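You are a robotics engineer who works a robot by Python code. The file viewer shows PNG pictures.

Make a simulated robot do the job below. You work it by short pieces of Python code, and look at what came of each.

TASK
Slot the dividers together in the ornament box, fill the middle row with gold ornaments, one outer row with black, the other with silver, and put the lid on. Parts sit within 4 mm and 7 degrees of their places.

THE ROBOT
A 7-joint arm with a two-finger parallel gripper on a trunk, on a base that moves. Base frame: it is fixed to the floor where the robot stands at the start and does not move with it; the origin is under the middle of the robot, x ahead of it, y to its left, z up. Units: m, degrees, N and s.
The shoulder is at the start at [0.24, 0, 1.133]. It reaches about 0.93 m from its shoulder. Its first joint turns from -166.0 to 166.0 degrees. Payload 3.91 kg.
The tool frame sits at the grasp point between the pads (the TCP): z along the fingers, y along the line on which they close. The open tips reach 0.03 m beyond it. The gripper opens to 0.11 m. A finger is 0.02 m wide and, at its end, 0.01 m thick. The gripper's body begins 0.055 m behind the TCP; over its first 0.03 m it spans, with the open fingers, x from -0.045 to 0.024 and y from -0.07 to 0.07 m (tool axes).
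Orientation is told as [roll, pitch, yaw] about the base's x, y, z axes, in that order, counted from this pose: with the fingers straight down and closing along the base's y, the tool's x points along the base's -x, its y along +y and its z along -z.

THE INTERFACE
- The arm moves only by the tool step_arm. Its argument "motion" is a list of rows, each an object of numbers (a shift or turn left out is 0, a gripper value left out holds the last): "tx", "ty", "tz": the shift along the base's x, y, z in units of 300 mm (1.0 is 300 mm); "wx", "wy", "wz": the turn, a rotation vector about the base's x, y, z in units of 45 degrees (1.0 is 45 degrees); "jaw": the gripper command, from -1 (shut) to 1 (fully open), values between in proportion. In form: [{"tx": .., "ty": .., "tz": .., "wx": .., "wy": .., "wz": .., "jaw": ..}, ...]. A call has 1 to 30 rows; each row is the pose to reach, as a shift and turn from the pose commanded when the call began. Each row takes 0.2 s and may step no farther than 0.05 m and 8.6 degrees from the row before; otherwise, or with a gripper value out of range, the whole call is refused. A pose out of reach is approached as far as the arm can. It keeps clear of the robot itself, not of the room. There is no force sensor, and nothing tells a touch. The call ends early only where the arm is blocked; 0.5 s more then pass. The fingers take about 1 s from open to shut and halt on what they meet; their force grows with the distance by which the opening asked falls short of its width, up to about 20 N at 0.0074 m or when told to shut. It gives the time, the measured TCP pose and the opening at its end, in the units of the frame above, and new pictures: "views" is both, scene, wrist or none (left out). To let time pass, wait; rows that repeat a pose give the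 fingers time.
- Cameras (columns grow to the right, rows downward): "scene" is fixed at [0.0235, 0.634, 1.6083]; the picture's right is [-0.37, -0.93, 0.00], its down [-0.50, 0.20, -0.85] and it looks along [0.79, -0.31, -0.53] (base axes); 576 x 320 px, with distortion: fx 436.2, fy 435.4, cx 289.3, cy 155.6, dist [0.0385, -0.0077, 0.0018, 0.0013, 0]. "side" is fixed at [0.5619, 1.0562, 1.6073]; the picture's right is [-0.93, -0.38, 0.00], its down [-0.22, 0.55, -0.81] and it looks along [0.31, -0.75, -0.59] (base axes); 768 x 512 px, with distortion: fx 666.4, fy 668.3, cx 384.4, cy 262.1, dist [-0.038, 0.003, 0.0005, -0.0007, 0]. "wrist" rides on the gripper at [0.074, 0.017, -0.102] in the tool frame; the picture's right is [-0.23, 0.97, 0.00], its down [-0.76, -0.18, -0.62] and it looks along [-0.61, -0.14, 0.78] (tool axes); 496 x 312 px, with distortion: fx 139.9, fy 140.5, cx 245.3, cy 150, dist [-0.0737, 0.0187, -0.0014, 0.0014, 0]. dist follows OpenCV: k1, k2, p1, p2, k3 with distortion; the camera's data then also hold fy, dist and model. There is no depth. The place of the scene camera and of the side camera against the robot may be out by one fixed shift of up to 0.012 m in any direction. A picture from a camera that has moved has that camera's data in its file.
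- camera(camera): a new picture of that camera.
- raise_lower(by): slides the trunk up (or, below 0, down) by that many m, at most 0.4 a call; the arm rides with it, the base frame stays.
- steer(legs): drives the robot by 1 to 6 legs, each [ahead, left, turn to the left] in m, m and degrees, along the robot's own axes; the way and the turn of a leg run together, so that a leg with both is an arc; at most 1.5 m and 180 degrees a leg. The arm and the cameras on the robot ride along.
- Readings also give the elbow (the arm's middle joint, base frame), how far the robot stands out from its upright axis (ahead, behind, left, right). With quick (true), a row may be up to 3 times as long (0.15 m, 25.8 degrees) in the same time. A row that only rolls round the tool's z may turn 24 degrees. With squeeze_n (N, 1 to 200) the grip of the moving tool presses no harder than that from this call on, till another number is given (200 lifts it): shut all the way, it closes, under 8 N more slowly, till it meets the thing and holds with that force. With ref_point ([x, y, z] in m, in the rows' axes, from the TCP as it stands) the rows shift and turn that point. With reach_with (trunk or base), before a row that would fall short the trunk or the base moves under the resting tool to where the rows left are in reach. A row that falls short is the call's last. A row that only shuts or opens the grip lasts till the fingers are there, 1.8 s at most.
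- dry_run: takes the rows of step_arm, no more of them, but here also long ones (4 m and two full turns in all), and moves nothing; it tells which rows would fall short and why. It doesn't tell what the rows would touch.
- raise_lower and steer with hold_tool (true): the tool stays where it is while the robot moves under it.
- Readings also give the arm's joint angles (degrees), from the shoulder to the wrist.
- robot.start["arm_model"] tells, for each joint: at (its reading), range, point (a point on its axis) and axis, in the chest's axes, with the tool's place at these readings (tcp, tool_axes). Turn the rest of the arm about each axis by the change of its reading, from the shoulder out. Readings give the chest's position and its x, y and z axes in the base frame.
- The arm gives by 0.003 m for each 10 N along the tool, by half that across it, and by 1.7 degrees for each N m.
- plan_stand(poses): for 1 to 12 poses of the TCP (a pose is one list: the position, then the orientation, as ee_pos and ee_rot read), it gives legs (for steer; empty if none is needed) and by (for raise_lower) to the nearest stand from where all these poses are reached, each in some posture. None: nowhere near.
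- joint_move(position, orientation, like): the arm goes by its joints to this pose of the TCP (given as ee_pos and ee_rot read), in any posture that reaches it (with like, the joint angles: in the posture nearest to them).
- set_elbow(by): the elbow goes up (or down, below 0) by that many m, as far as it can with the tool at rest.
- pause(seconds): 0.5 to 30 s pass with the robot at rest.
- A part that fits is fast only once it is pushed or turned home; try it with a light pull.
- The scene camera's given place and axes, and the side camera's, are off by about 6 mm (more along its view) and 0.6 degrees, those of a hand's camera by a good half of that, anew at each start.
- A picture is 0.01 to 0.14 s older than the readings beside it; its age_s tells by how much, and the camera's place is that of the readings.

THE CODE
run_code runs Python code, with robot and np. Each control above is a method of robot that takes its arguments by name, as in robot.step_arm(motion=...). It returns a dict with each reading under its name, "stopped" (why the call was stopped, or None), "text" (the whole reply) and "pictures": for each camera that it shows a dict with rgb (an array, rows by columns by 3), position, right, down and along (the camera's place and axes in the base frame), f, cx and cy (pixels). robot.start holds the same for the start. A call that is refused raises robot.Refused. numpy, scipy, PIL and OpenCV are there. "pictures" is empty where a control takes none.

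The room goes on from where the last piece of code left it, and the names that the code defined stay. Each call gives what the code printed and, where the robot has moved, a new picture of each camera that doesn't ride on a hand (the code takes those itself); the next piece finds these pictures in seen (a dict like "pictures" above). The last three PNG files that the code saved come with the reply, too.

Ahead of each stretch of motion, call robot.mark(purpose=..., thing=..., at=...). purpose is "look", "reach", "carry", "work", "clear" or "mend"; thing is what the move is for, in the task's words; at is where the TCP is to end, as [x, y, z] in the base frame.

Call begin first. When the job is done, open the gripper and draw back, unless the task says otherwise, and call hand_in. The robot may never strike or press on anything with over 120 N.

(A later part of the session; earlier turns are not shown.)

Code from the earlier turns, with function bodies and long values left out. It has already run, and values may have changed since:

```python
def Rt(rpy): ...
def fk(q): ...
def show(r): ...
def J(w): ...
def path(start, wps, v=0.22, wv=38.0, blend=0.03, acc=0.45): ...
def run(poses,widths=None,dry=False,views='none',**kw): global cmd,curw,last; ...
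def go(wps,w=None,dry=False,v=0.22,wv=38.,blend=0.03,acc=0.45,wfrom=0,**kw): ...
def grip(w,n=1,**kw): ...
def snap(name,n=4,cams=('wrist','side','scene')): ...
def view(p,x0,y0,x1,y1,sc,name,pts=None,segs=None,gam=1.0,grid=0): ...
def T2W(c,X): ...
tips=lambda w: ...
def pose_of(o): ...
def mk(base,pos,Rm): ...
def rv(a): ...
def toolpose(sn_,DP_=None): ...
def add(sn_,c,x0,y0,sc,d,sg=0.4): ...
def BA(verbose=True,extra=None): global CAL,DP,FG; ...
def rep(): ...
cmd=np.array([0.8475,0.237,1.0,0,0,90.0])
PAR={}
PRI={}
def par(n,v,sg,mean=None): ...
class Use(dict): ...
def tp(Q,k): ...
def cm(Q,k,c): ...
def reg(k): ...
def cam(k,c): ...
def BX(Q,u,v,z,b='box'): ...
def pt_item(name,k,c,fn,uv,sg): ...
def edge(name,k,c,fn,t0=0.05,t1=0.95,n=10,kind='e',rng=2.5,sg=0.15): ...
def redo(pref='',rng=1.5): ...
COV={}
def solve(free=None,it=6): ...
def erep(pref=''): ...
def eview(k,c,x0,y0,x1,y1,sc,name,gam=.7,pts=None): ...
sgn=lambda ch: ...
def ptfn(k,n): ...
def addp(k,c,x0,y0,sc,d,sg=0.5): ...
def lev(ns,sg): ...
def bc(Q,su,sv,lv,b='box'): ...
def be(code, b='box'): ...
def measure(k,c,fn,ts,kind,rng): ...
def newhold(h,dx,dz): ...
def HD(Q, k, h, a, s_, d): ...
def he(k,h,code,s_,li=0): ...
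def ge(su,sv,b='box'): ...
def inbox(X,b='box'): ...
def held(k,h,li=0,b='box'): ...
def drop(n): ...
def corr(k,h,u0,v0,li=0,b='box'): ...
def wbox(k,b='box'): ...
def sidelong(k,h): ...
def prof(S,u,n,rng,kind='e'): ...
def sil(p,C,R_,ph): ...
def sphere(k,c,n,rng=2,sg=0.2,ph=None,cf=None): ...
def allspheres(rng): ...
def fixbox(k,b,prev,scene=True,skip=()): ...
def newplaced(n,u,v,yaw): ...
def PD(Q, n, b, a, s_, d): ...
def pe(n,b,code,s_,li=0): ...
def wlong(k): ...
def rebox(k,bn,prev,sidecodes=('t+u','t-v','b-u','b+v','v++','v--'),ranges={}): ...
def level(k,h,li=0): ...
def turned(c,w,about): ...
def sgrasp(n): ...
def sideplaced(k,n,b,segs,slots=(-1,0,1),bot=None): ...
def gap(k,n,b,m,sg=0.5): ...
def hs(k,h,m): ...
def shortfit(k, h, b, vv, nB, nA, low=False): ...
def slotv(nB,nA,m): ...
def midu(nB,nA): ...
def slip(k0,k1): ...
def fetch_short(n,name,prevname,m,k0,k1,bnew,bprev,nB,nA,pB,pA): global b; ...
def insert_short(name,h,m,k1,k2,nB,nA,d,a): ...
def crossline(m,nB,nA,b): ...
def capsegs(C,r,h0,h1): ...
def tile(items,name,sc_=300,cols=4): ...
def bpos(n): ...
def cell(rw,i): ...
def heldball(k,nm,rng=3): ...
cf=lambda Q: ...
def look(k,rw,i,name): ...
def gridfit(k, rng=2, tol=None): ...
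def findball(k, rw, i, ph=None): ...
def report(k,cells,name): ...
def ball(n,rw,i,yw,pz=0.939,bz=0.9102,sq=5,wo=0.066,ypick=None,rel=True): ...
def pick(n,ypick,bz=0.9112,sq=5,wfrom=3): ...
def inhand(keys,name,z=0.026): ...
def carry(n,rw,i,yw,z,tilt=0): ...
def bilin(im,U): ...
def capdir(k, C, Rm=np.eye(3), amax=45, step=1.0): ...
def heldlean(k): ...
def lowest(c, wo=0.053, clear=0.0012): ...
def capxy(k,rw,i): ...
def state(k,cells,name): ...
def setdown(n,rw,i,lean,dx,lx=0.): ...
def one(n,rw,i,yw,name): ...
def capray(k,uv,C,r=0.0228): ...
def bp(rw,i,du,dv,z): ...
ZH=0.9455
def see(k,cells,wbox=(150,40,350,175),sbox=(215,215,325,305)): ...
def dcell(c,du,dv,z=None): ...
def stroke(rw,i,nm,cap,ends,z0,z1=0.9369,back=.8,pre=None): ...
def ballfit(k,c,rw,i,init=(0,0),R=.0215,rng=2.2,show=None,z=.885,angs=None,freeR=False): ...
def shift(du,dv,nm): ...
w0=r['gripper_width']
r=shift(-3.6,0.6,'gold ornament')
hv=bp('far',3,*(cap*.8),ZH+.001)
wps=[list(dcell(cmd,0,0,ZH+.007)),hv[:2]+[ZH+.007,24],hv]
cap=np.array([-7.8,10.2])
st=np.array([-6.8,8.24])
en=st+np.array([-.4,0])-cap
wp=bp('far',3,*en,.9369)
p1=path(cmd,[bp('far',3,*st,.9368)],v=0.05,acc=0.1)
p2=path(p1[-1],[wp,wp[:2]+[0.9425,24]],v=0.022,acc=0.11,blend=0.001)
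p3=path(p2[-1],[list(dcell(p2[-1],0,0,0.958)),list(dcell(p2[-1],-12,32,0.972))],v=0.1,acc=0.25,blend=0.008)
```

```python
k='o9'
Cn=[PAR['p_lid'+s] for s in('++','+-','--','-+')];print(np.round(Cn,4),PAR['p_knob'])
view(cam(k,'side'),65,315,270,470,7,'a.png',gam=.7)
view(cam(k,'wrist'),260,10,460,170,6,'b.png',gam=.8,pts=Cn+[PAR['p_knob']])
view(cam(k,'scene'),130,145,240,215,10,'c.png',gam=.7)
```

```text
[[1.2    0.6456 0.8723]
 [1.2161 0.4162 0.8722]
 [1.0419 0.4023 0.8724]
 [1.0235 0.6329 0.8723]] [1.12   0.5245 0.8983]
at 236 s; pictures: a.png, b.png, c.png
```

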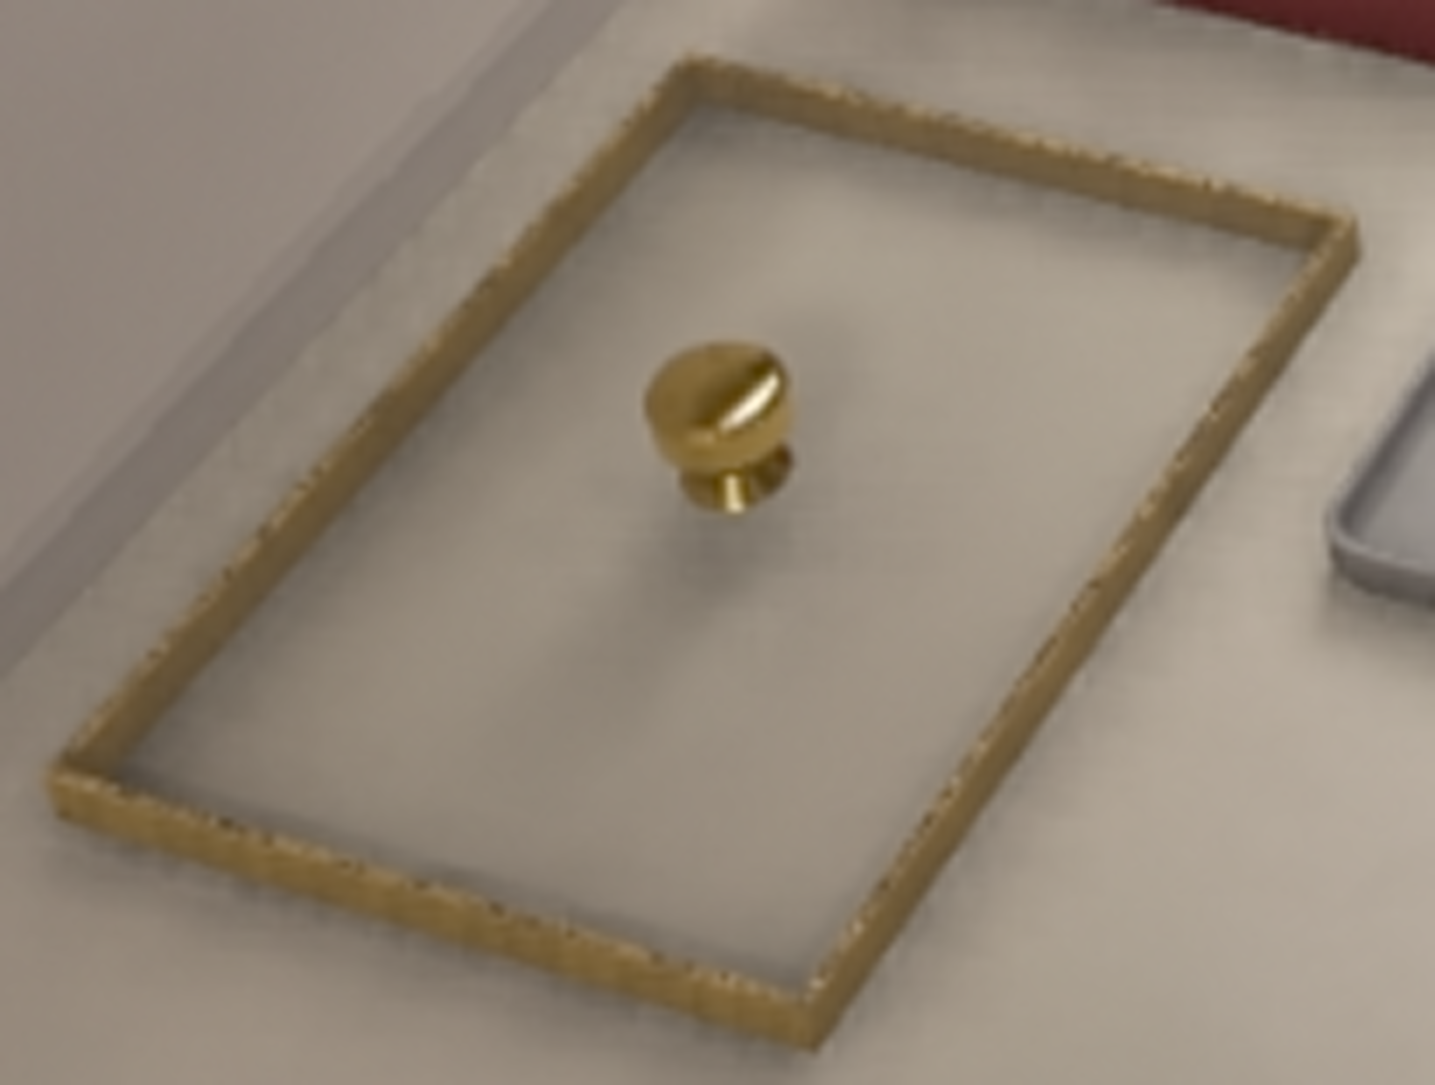

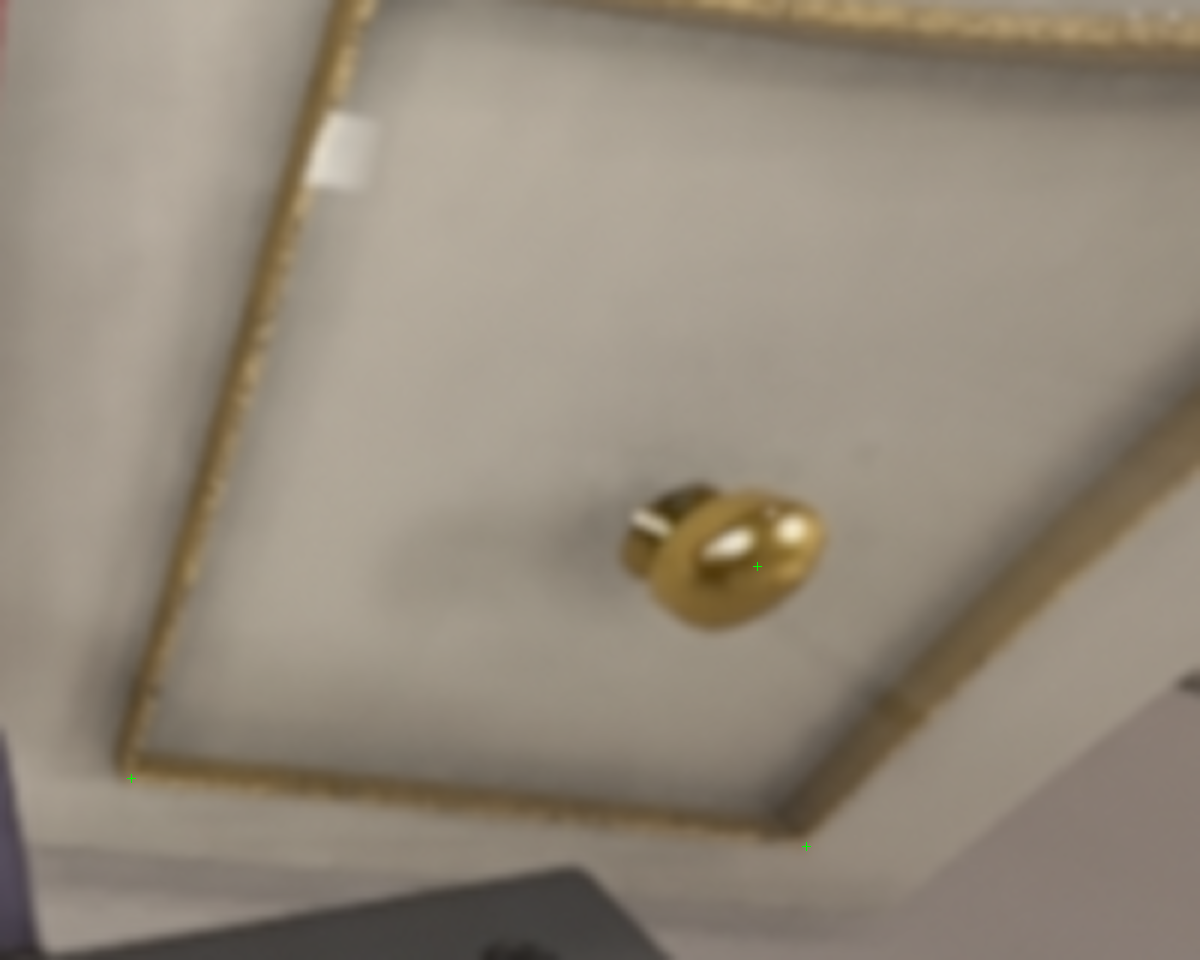

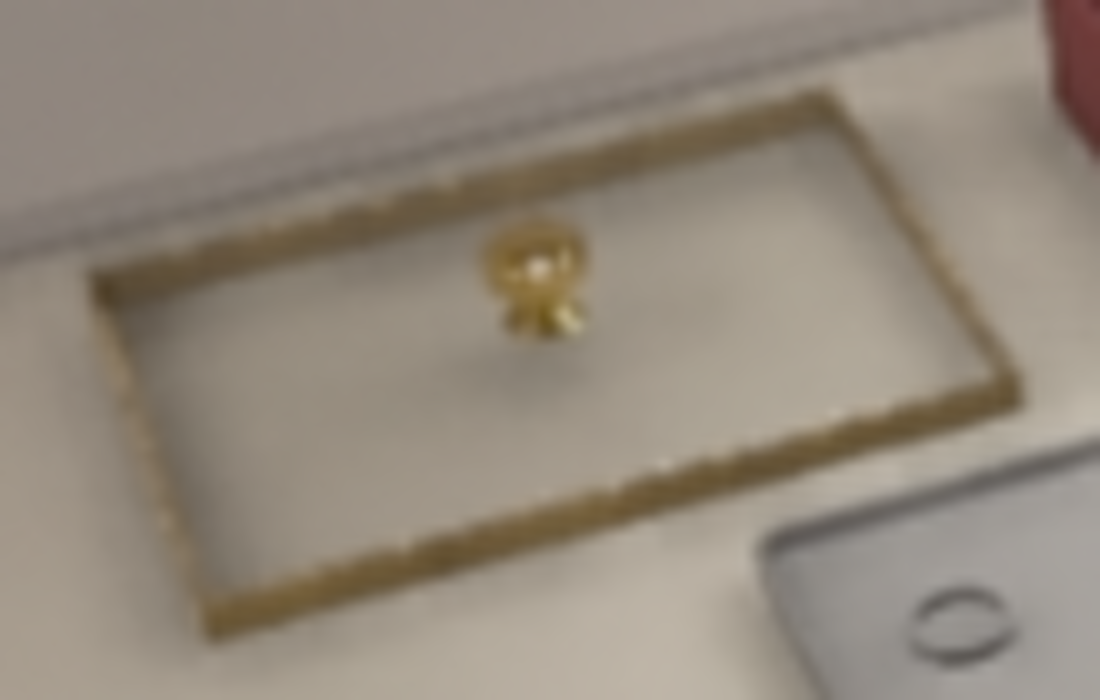

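```python
# lid frame: origin at the middle of the band's lower edge plane
par('lidd',[.176,.2315,.013,.002],[.004,.004,.003,.001])      # outer u, outer v, height, wall
par('lid0',[1.1203,.5243,.8591,0,0,np.radians(4.4)],[.004,.004,.0004,.001,.001,.02])
def lpose(Q,nm,k=None):
    a=Q[nm]
    if nm.startswith('hl'):
        t,Rm=tp(Q,k);return t+Rm@a[:3],Rm@rv(a[3:])@RHL
    return a[:3],rv([a[3],a[4],0])@rv([0,0,a[5]])
def LP(Q,nm,k,su,sv,inner,top):
    W,L,h,t=Q['lidd'];o,Rm=lpose(Q,nm,k);i=t*inner
    return o+Rm@[su*(W/2-i),sv*(L/2-i),h*top]
def le(nm,k,side,inner,top):
    s_=sgn(side[0])
    if side[1]=='u':return lambda Q:(LP(Q,nm,k,s_,-1,inner,top),LP(Q,nm,k,s_,1,inner,top))
    return lambda Q:(LP(Q,nm,k,-1,s_,inner,top),LP(Q,nm,k,1,s_,inner,top))
def lidedges(nm,k,c,sides=('+u','-u','+v','-v'),ranges={},rng=1.8,sg=.2,n=10,skip=()):
    o,Rm=lpose(PAR,nm,k);cp=Rm.T@(cam(k,c)['position']-o);W,L,h,t=PAR['lidd']
    for sd in sides:
        d=sgn(sd[0])*cp[0 if sd[1]=='u' else 1]-(W if sd[1]=='u' else L)/2
        for inner,top in(((0,0),(1,1)) if d>0 else((0,1),(1,0))):
            code=sd+'oi'[inner]+'bt'[top]
            if code in skip:continue
            t0,t1=ranges.get(code,ranges.get(sd,(.08,.92)))
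            edge('L'+nm+code,k,c,le(nm,k,sd,inner,top),t0,t1,n,rng=rng,sg=sg)
k='o9'
lidedges('lid0',k,'side');lidedges('lid0',k,'scene',sg=.3)
lidedges('lid0',k,'wrist',ranges={'-v':(.35,.92),'+v':(.3,.92)},rng=2)
solve(['lid0','lidd'],4);redo('o9.side.L',1.2);redo('o9.scene.L',1.0);redo('o9.wrist.L',1.3);solve(['lid0','lidd'],4)
print(PAR['lid0'],np.degrees(PAR['lid0'][5]),PAR['lidd'],COV['lidd']);erep('o9.side.L');erep('o9.scene.L');erep('o9.wrist.L')
eview(k,'side',65,315,270,470,7,'a.png');eview(k,'wrist',260,0,490,170,6,'b.png')
```

```text
no edge o9.wrist.Llid0-uib
[ 1.1214  0.5241  0.8585 -0.0008  0.0009  0.0694] 3.974590812599262 [0.1789 0.2342 0.0116 0.0038] [0.0003 0.0003 0.0004 0.0003]
o9.side.Llid0+uot n8 -0.12±0.70 | o9.side.Llid0+uib n10 -0.14±0.15 | o9.side.Llid0-uob n10 -0.28±0.13 | o9.side.Llid0-uit n8 -0.21±0.11 | o9.side.Llid0+vob n9 0.14±0.22 | o9.side.Llid0+vit n8 0.11±0.50 | o9.side.Llid0-vot n10 0.29±0.63 | o9.side.Llid0-vib n10 0.07±0.07
o9.scene.Llid0+uot n10 -0.52±0.17 | o9.scene.Llid0+uib n10 -0.16±0.09 | o9.scene.Llid0-uob n10 -0.42±0.07 | o9.scene.Llid0-uit n10 -0.35±0.15 | o9.scene.Llid0+vob n8 -0.26±0.63 | o9.scene.Llid0+vit n6 0.61±0.16 | o9.scene.Llid0-vot n10 0.36±0.18 | o9.scene.Llid0-vib n9 0.08±0.07
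o9.wrist.Llid0+uot n7 0.62±0.44 | o9.wrist.Llid0+uib n10 0.07±0.13 | o9.wrist.Llid0-uot n5 0.36±0.41 | o9.wrist.Llid0+vot n10 -0.10±0.29 | o9.wrist.Llid0+vib n10 -0.32±0.14 | o9.wrist.Llid0-vob n10 -0.08±0.14 | o9.wrist.Llid0-vit n2 -0.43±0.34
at 236 s; pictures: a.png, b.png
```

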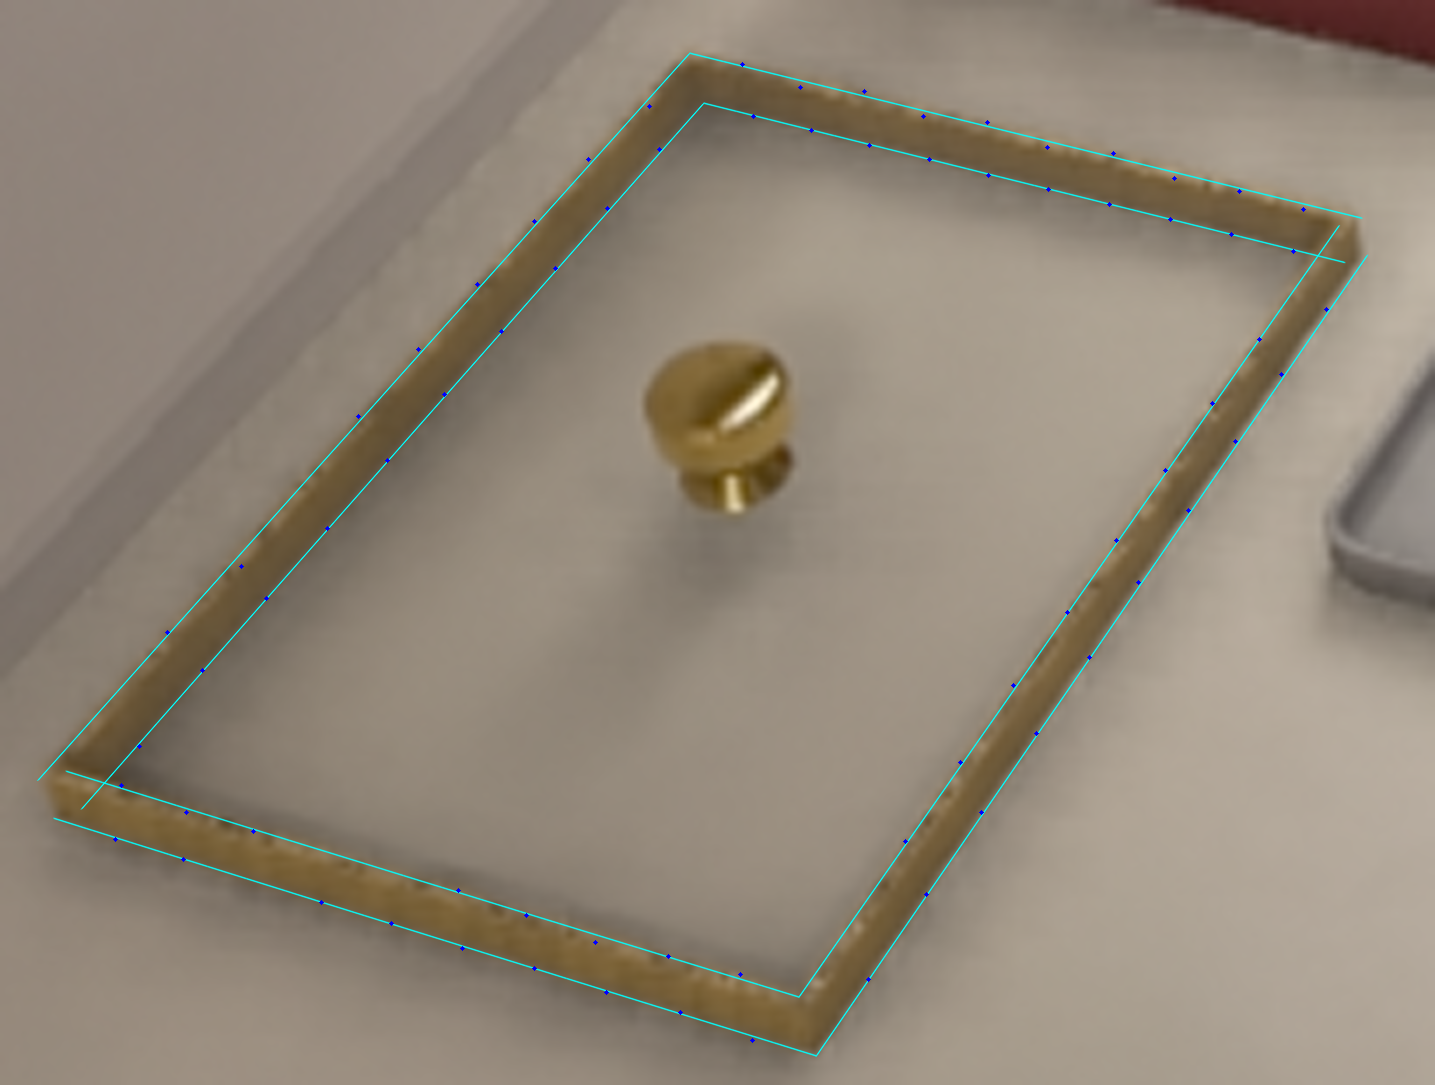

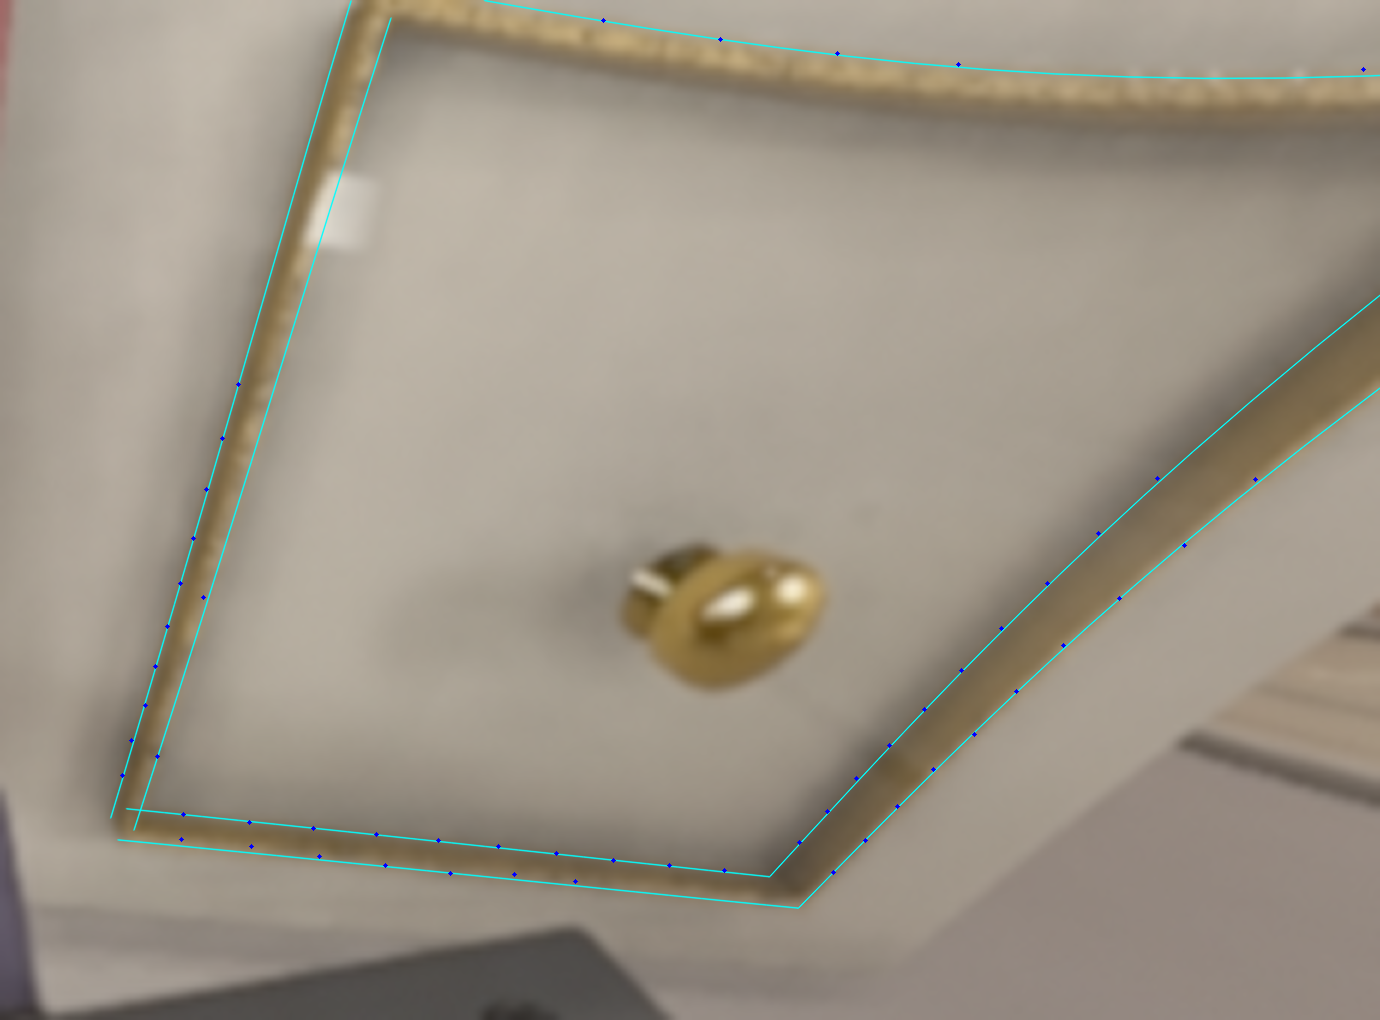

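```python
K=np.r_[PAR['lid0'][:2],0]
def circ(c,r,z,n=24): 
    a=np.linspace(0,2*np.pi,n+1);P_=np.c_[c[0]+r*np.cos(a),c[1]+r*np.sin(a),np.full(n+1,z)];return list(zip(P_[:-1],P_[1:]))
sg_=circ(K,.0147,.8955)+circ(K,.0147,.888)+circ(K,.0115,.872)
view(cam('o9','side'),150,355,190,395,24,'a.png',gam=.7,segs=sg_)
view(cam('o9','wrist'),355,82,405,122,22,'b.png',gam=.8,segs=sg_)
am=robot.start['arm_model'];print(am)
for p_ in(-6,-9,-12,-15,-18):
    for yw in (30,37):
        print(p_,yw,go([[1.105,0.505,0.98,0,p_,yw],[1.118,0.521,0.905,0,p_,yw]],dry=True)[:150])
```

```text
{'at': [-14.15, 113.53, 54.56, 122.98, 50.1, 103.22, 58.74], 'range': [[-164.0, 164.0], [-66.0, 124.0], [-147.0, 147.0], [2.0, 147.0], [-164.0, 164.0], [-115.0, 115.0], [-172.0, 172.0]], 'point': [[0.1, 0.0, 0.1], [0.1, 0.0, 0.0], [0.196, 0.0242, 0.0431], [0.4192, 0.0508, 0.1625], [0.3868, -0.0546, 0.2109], [0.2631, -0.2584, 0.2668], [0.2631, -0.2584, 0.1968]], 'axis': [[0.0, 0.0, -1.0], [0.2445, -0.9696, 0.0], [0.889, 0.2242, 0.3993], [0.4572, -0.4827, -0.7469], [-0.5051, -0.8322, 0.2287], [0.8549, -0.5189, -0.0001], [-0.0001, 0.0001, -1.0]], 'slides': [False, False, False, False, False, False, False], 'tcp': [0.2631, -0.2584, 0.0618], 'tool_axes': [[-1.0, 0.0, 0.0001], [0.0, 1.0, 0.0001], [-0.0001, 0.0001, -1.0]]}
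-6 30 would fall short: row 8 (row 8: joint 7 at its end (1 is at the shoulder); short by 0.005 m and 0.0 degrees; another posture of the arm reaches the la
-6 37 every row is in reach
-9 30 every row is in reach
-9 37 every row is in reach
-12 30 every row is in reach
-12 37 every row is in reach
-15 30 every row is in reach
-15 37 every row is in reach
-18 30 every row is in reach
-18 37 every row is in reach
at 236 s; pictures: scene, side, a.png, b.png
```

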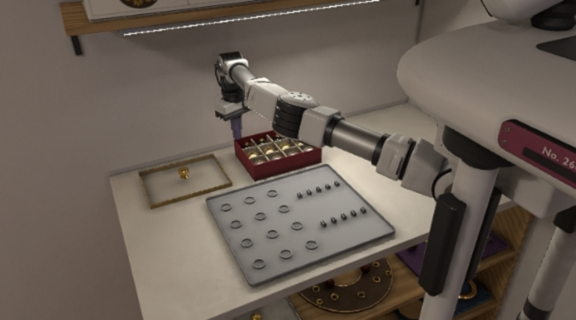

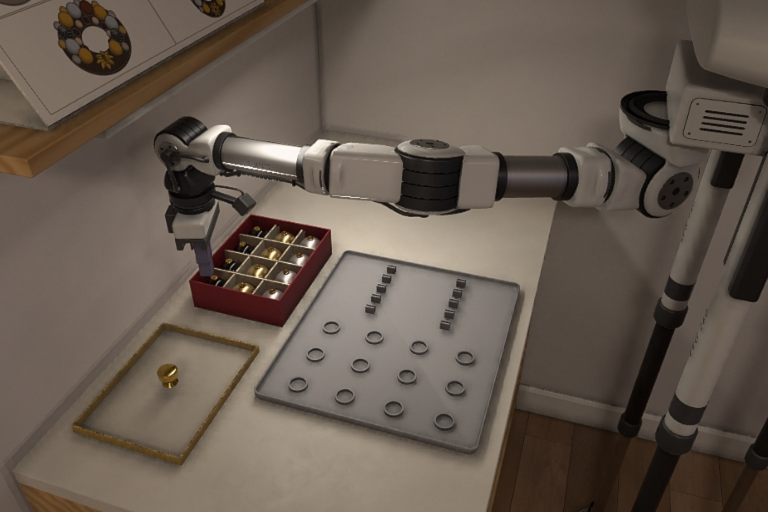

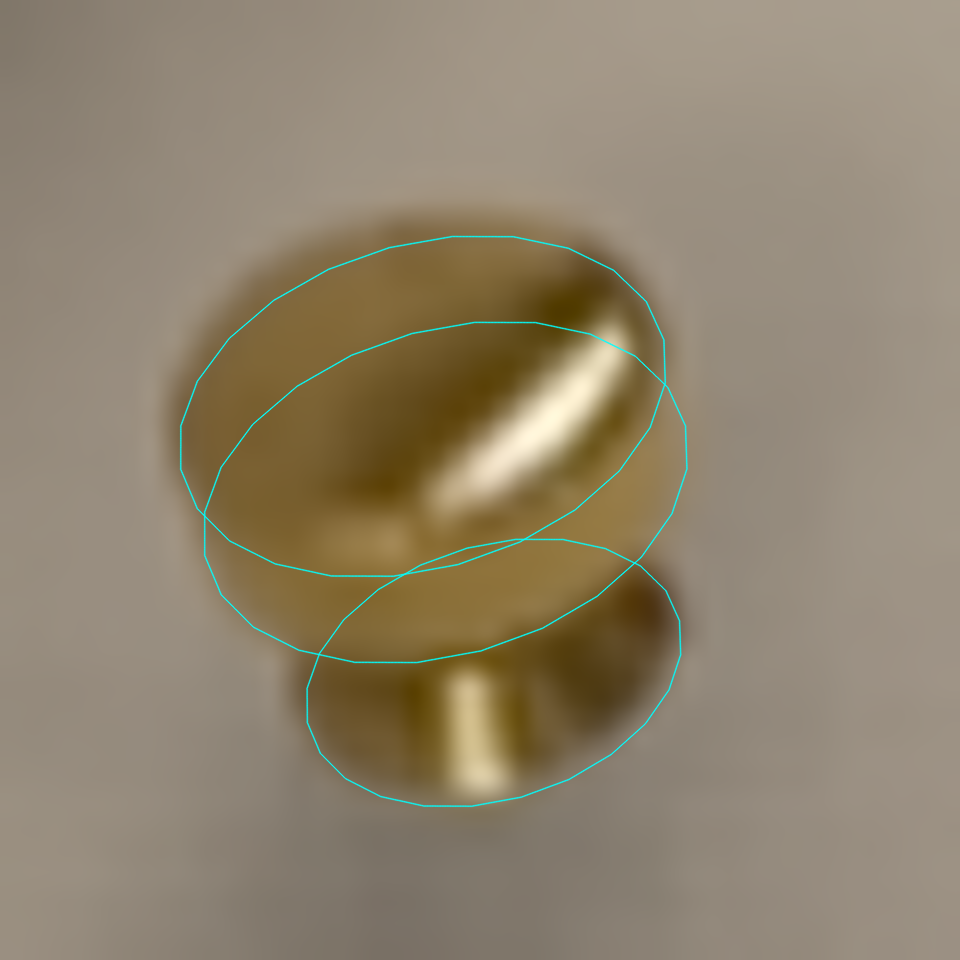

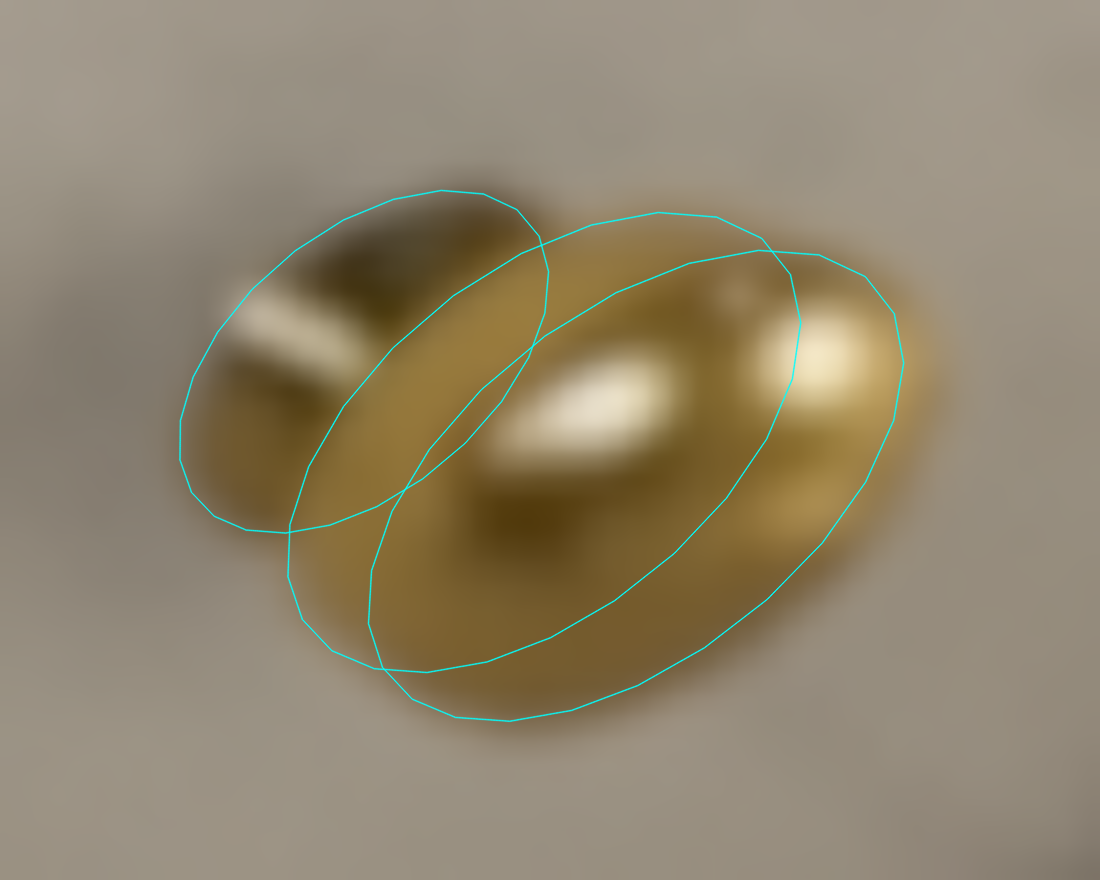

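```python
ORI=[0,-12,37];zd=Rt(ORI)[:,2];print(zd)
KC=np.r_[PAR['lid0'][:2],0.8925];G=KC-0.0188*zd+[0,0.0008,0];pre=G-0.032*zd
wps=[[1.122,0.495,0.975,0,-11,35.5],list(pre)+ORI]
print(go(wps+[list(G)+ORI],dry=True)[:100])
robot.mark(purpose='reach',thing='lid',at=list(G))
go(wps,w=0.052,v=0.18,acc=0.35,blend=0.025)
k='p1';snap(k,4);reg(k)
lidedges('lid0',k,'wrist',rng=2.5)
PRI['dp_'+k][1][:3]=0.0015
solve(['dp_'+k],3);redo(k+'.wrist.L',1.5);solve(['dp_'+k],3);erep(k);print(PAR['dp_'+k]*1000)
eview(k,'wrist',60,0,440,230,4,'a.png')
```

```text
[ 0.166   0.1251 -0.9781]
every row is in reach
t 237.9 cmd [  1.1129   0.5185   0.9422   0.     -12.      37.    ] err mm [-0.2 -0.2  1.6] deg [ 0.2  0.1 -0.5] w 0.0516 q [-53.0, 96.6, 104.2, 44.2, 79.8, 74.1, 157.6] chest [0.4221, 0.0732, 1.1328]
no edge p1.wrist.Llid0-uit
p1.wrist.Llid0+uot n9 0.08±0.32 | p1.wrist.Llid0+uib n8 -0.18±0.08 | p1.wrist.Llid0-uob n5 0.01±0.45 | p1.wrist.Llid0+vot n7 -0.05±0.39 | p1.wrist.Llid0+vib n6 -0.11±0.48 | p1.wrist.Llid0-vot n5 0.49±0.71 | p1.wrist.Llid0-vib n9 0.07±0.58
[ 0.6492 -0.7458 -0.478  -0.4991 -1.1739 -4.0743]
at 238 s; pictures: scene, side, a.png
```

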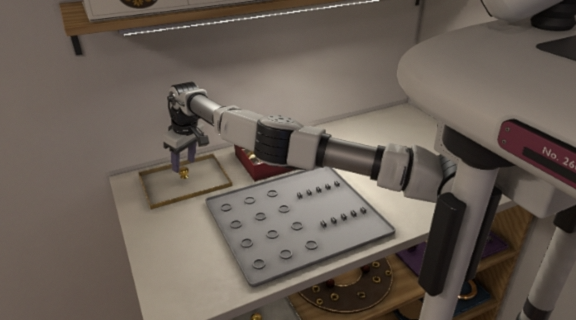

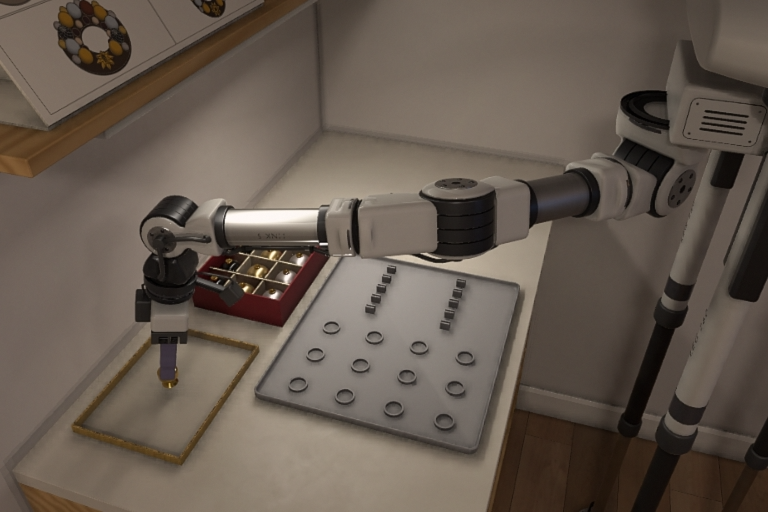

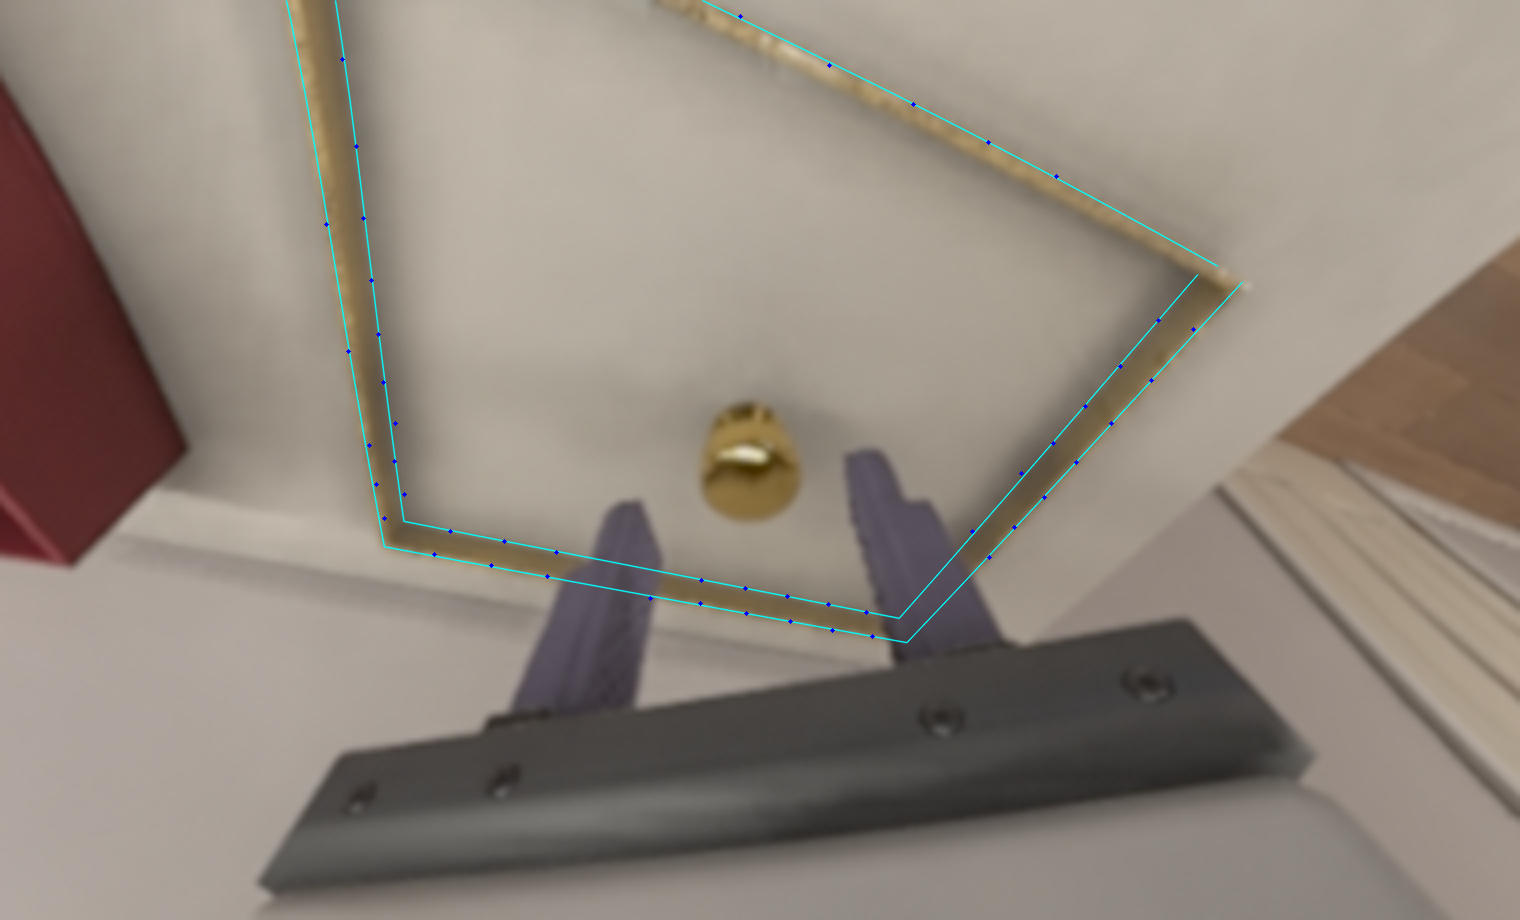

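```python
G2=G+[-0.0006,0,0.0002]
robot.mark(purpose='reach',thing='lid',at=list(G2))
go([list(G2)+ORI],w=0.044,v=0.08,acc=0.2)
r=grip(0.0,squeeze_n=20)
k='p2';snap(k,4);reg(k)
view(cam(k,'wrist'),60,0,440,230,4,'a.png',gam=.7,segs=[le('lid0',k,s,i,t)(PAR) for s in('+u','-u','+v','-v') for i,t in((0,1),(1,0))])
view(cam(k,'side'),65,315,270,470,6,'b.png',gam=.7,segs=[le('lid0',k,s,0,0)(PAR) for s in('-u','+v')])
```

```text
t 239.0 cmd [  1.1176   0.5225   0.9111   0.     -12.      37.    ] err mm [-0.8 -1.9  1.8] deg [ 0.2  0.1 -0.5] w 0.0435 q [-51.5, 93.8, 104.9, 41.1, 80.6, 72.1, 158.9] chest [0.4221, 0.0732, 1.1328]
t 240.0 cmd [  1.1176   0.5225   0.9111   0.     -12.      37.    ] err mm [-0.8 -1.7  1.8] deg [ 0.2  0.1 -0.5] w 0.0286 q [-51.5, 93.8, 104.9, 41.1, 80.7, 72.1, 158.9] chest [0.4221, 0.0732, 1.1328]
at 240 s; pictures: scene, side, a.png, b.png
```

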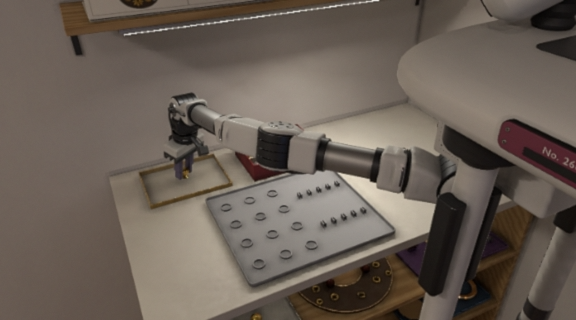

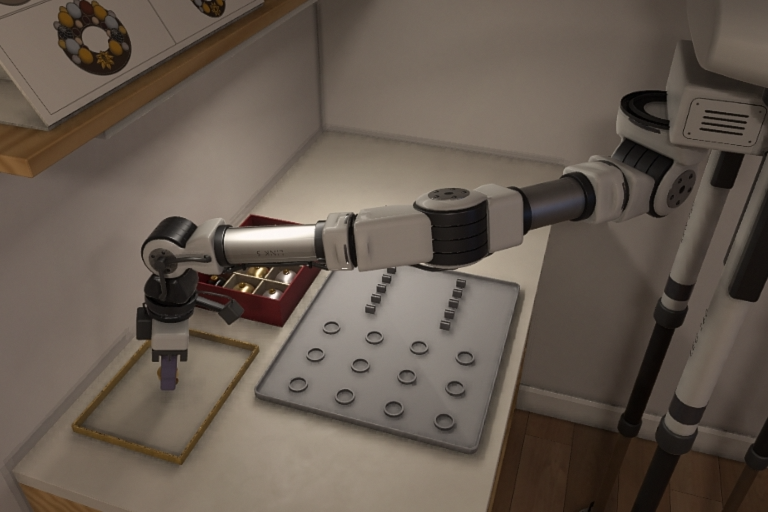

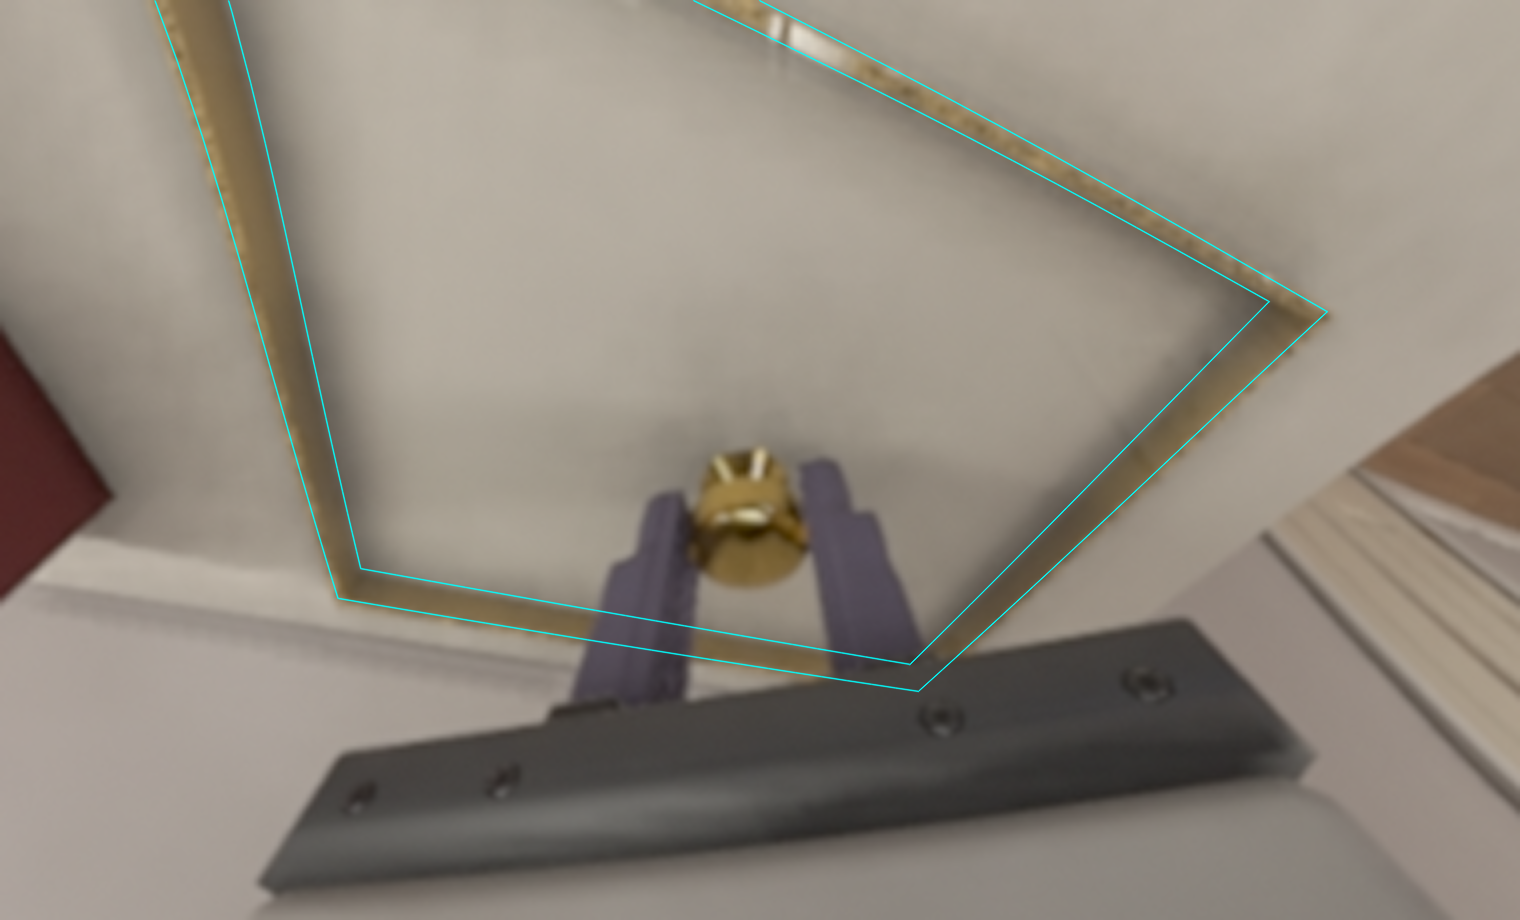

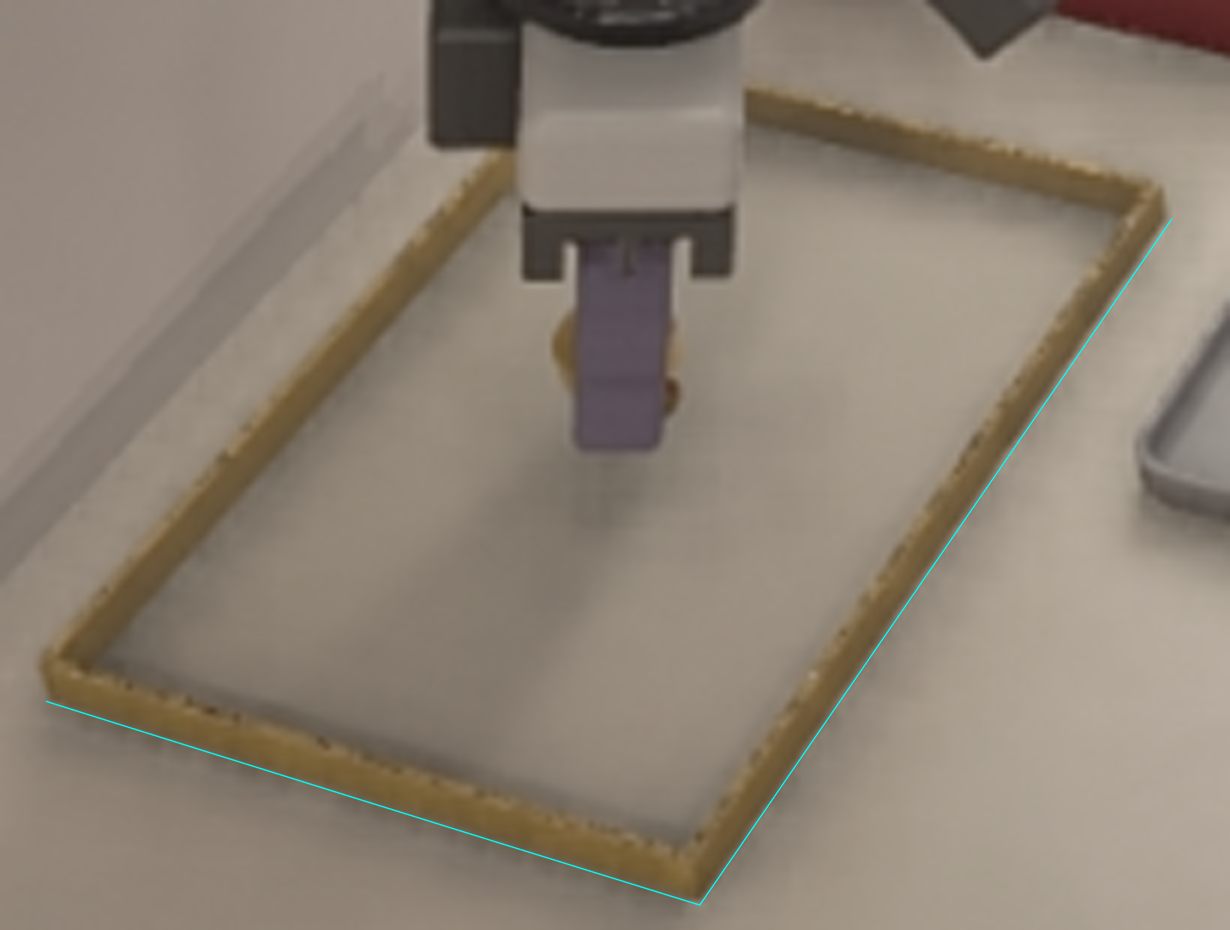

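```python
g0=cmd.copy();D=np.r_[1.1280-PAR['lid0'][0],0.2305-PAR['lid0'][1],0]
def at(dx,dz): return list(g0[:3]+dx+[0,0,dz])+ORI
wps=[at(0*D,0.04),at(0.1*D,0.085),at(0.9*D,0.085),at(D,0.069)]
print(go(wps,dry=True,v=0.16,acc=0.25,blend=0.025)[:100])
robot.mark(purpose='carry',thing='lid',at=at(D,0.0485)[:3])
go(wps,v=0.16,acc=0.25,blend=0.025,squeeze_n=20)
k='p3';snap(k,6);reg(k)
view(cam(k,'wrist'),60,0,440,230,4,'a.png',gam=.7)
view(cam(k,'side'),175,195,345,335,8,'b.png',gam=.7)
view(cam(k,'scene'),220,105,340,195,10,'c.png',gam=.7)
```

```text
every row is in reach
t 243.5 cmd [  1.1243   0.2289   0.9801   0.     -12.      37.    ] err mm [ 0.  -2.7  2.7] deg [ 0.2  0.1 -0.5] w 0.0286 q [-47.8, 107.7, 103.3, 83.6, 81.7, 74.6, 113.7] chest [0.4211, 0.0726, 1.1355]
at 243 s; pictures: scene, side, a.png, b.png, c.png
```

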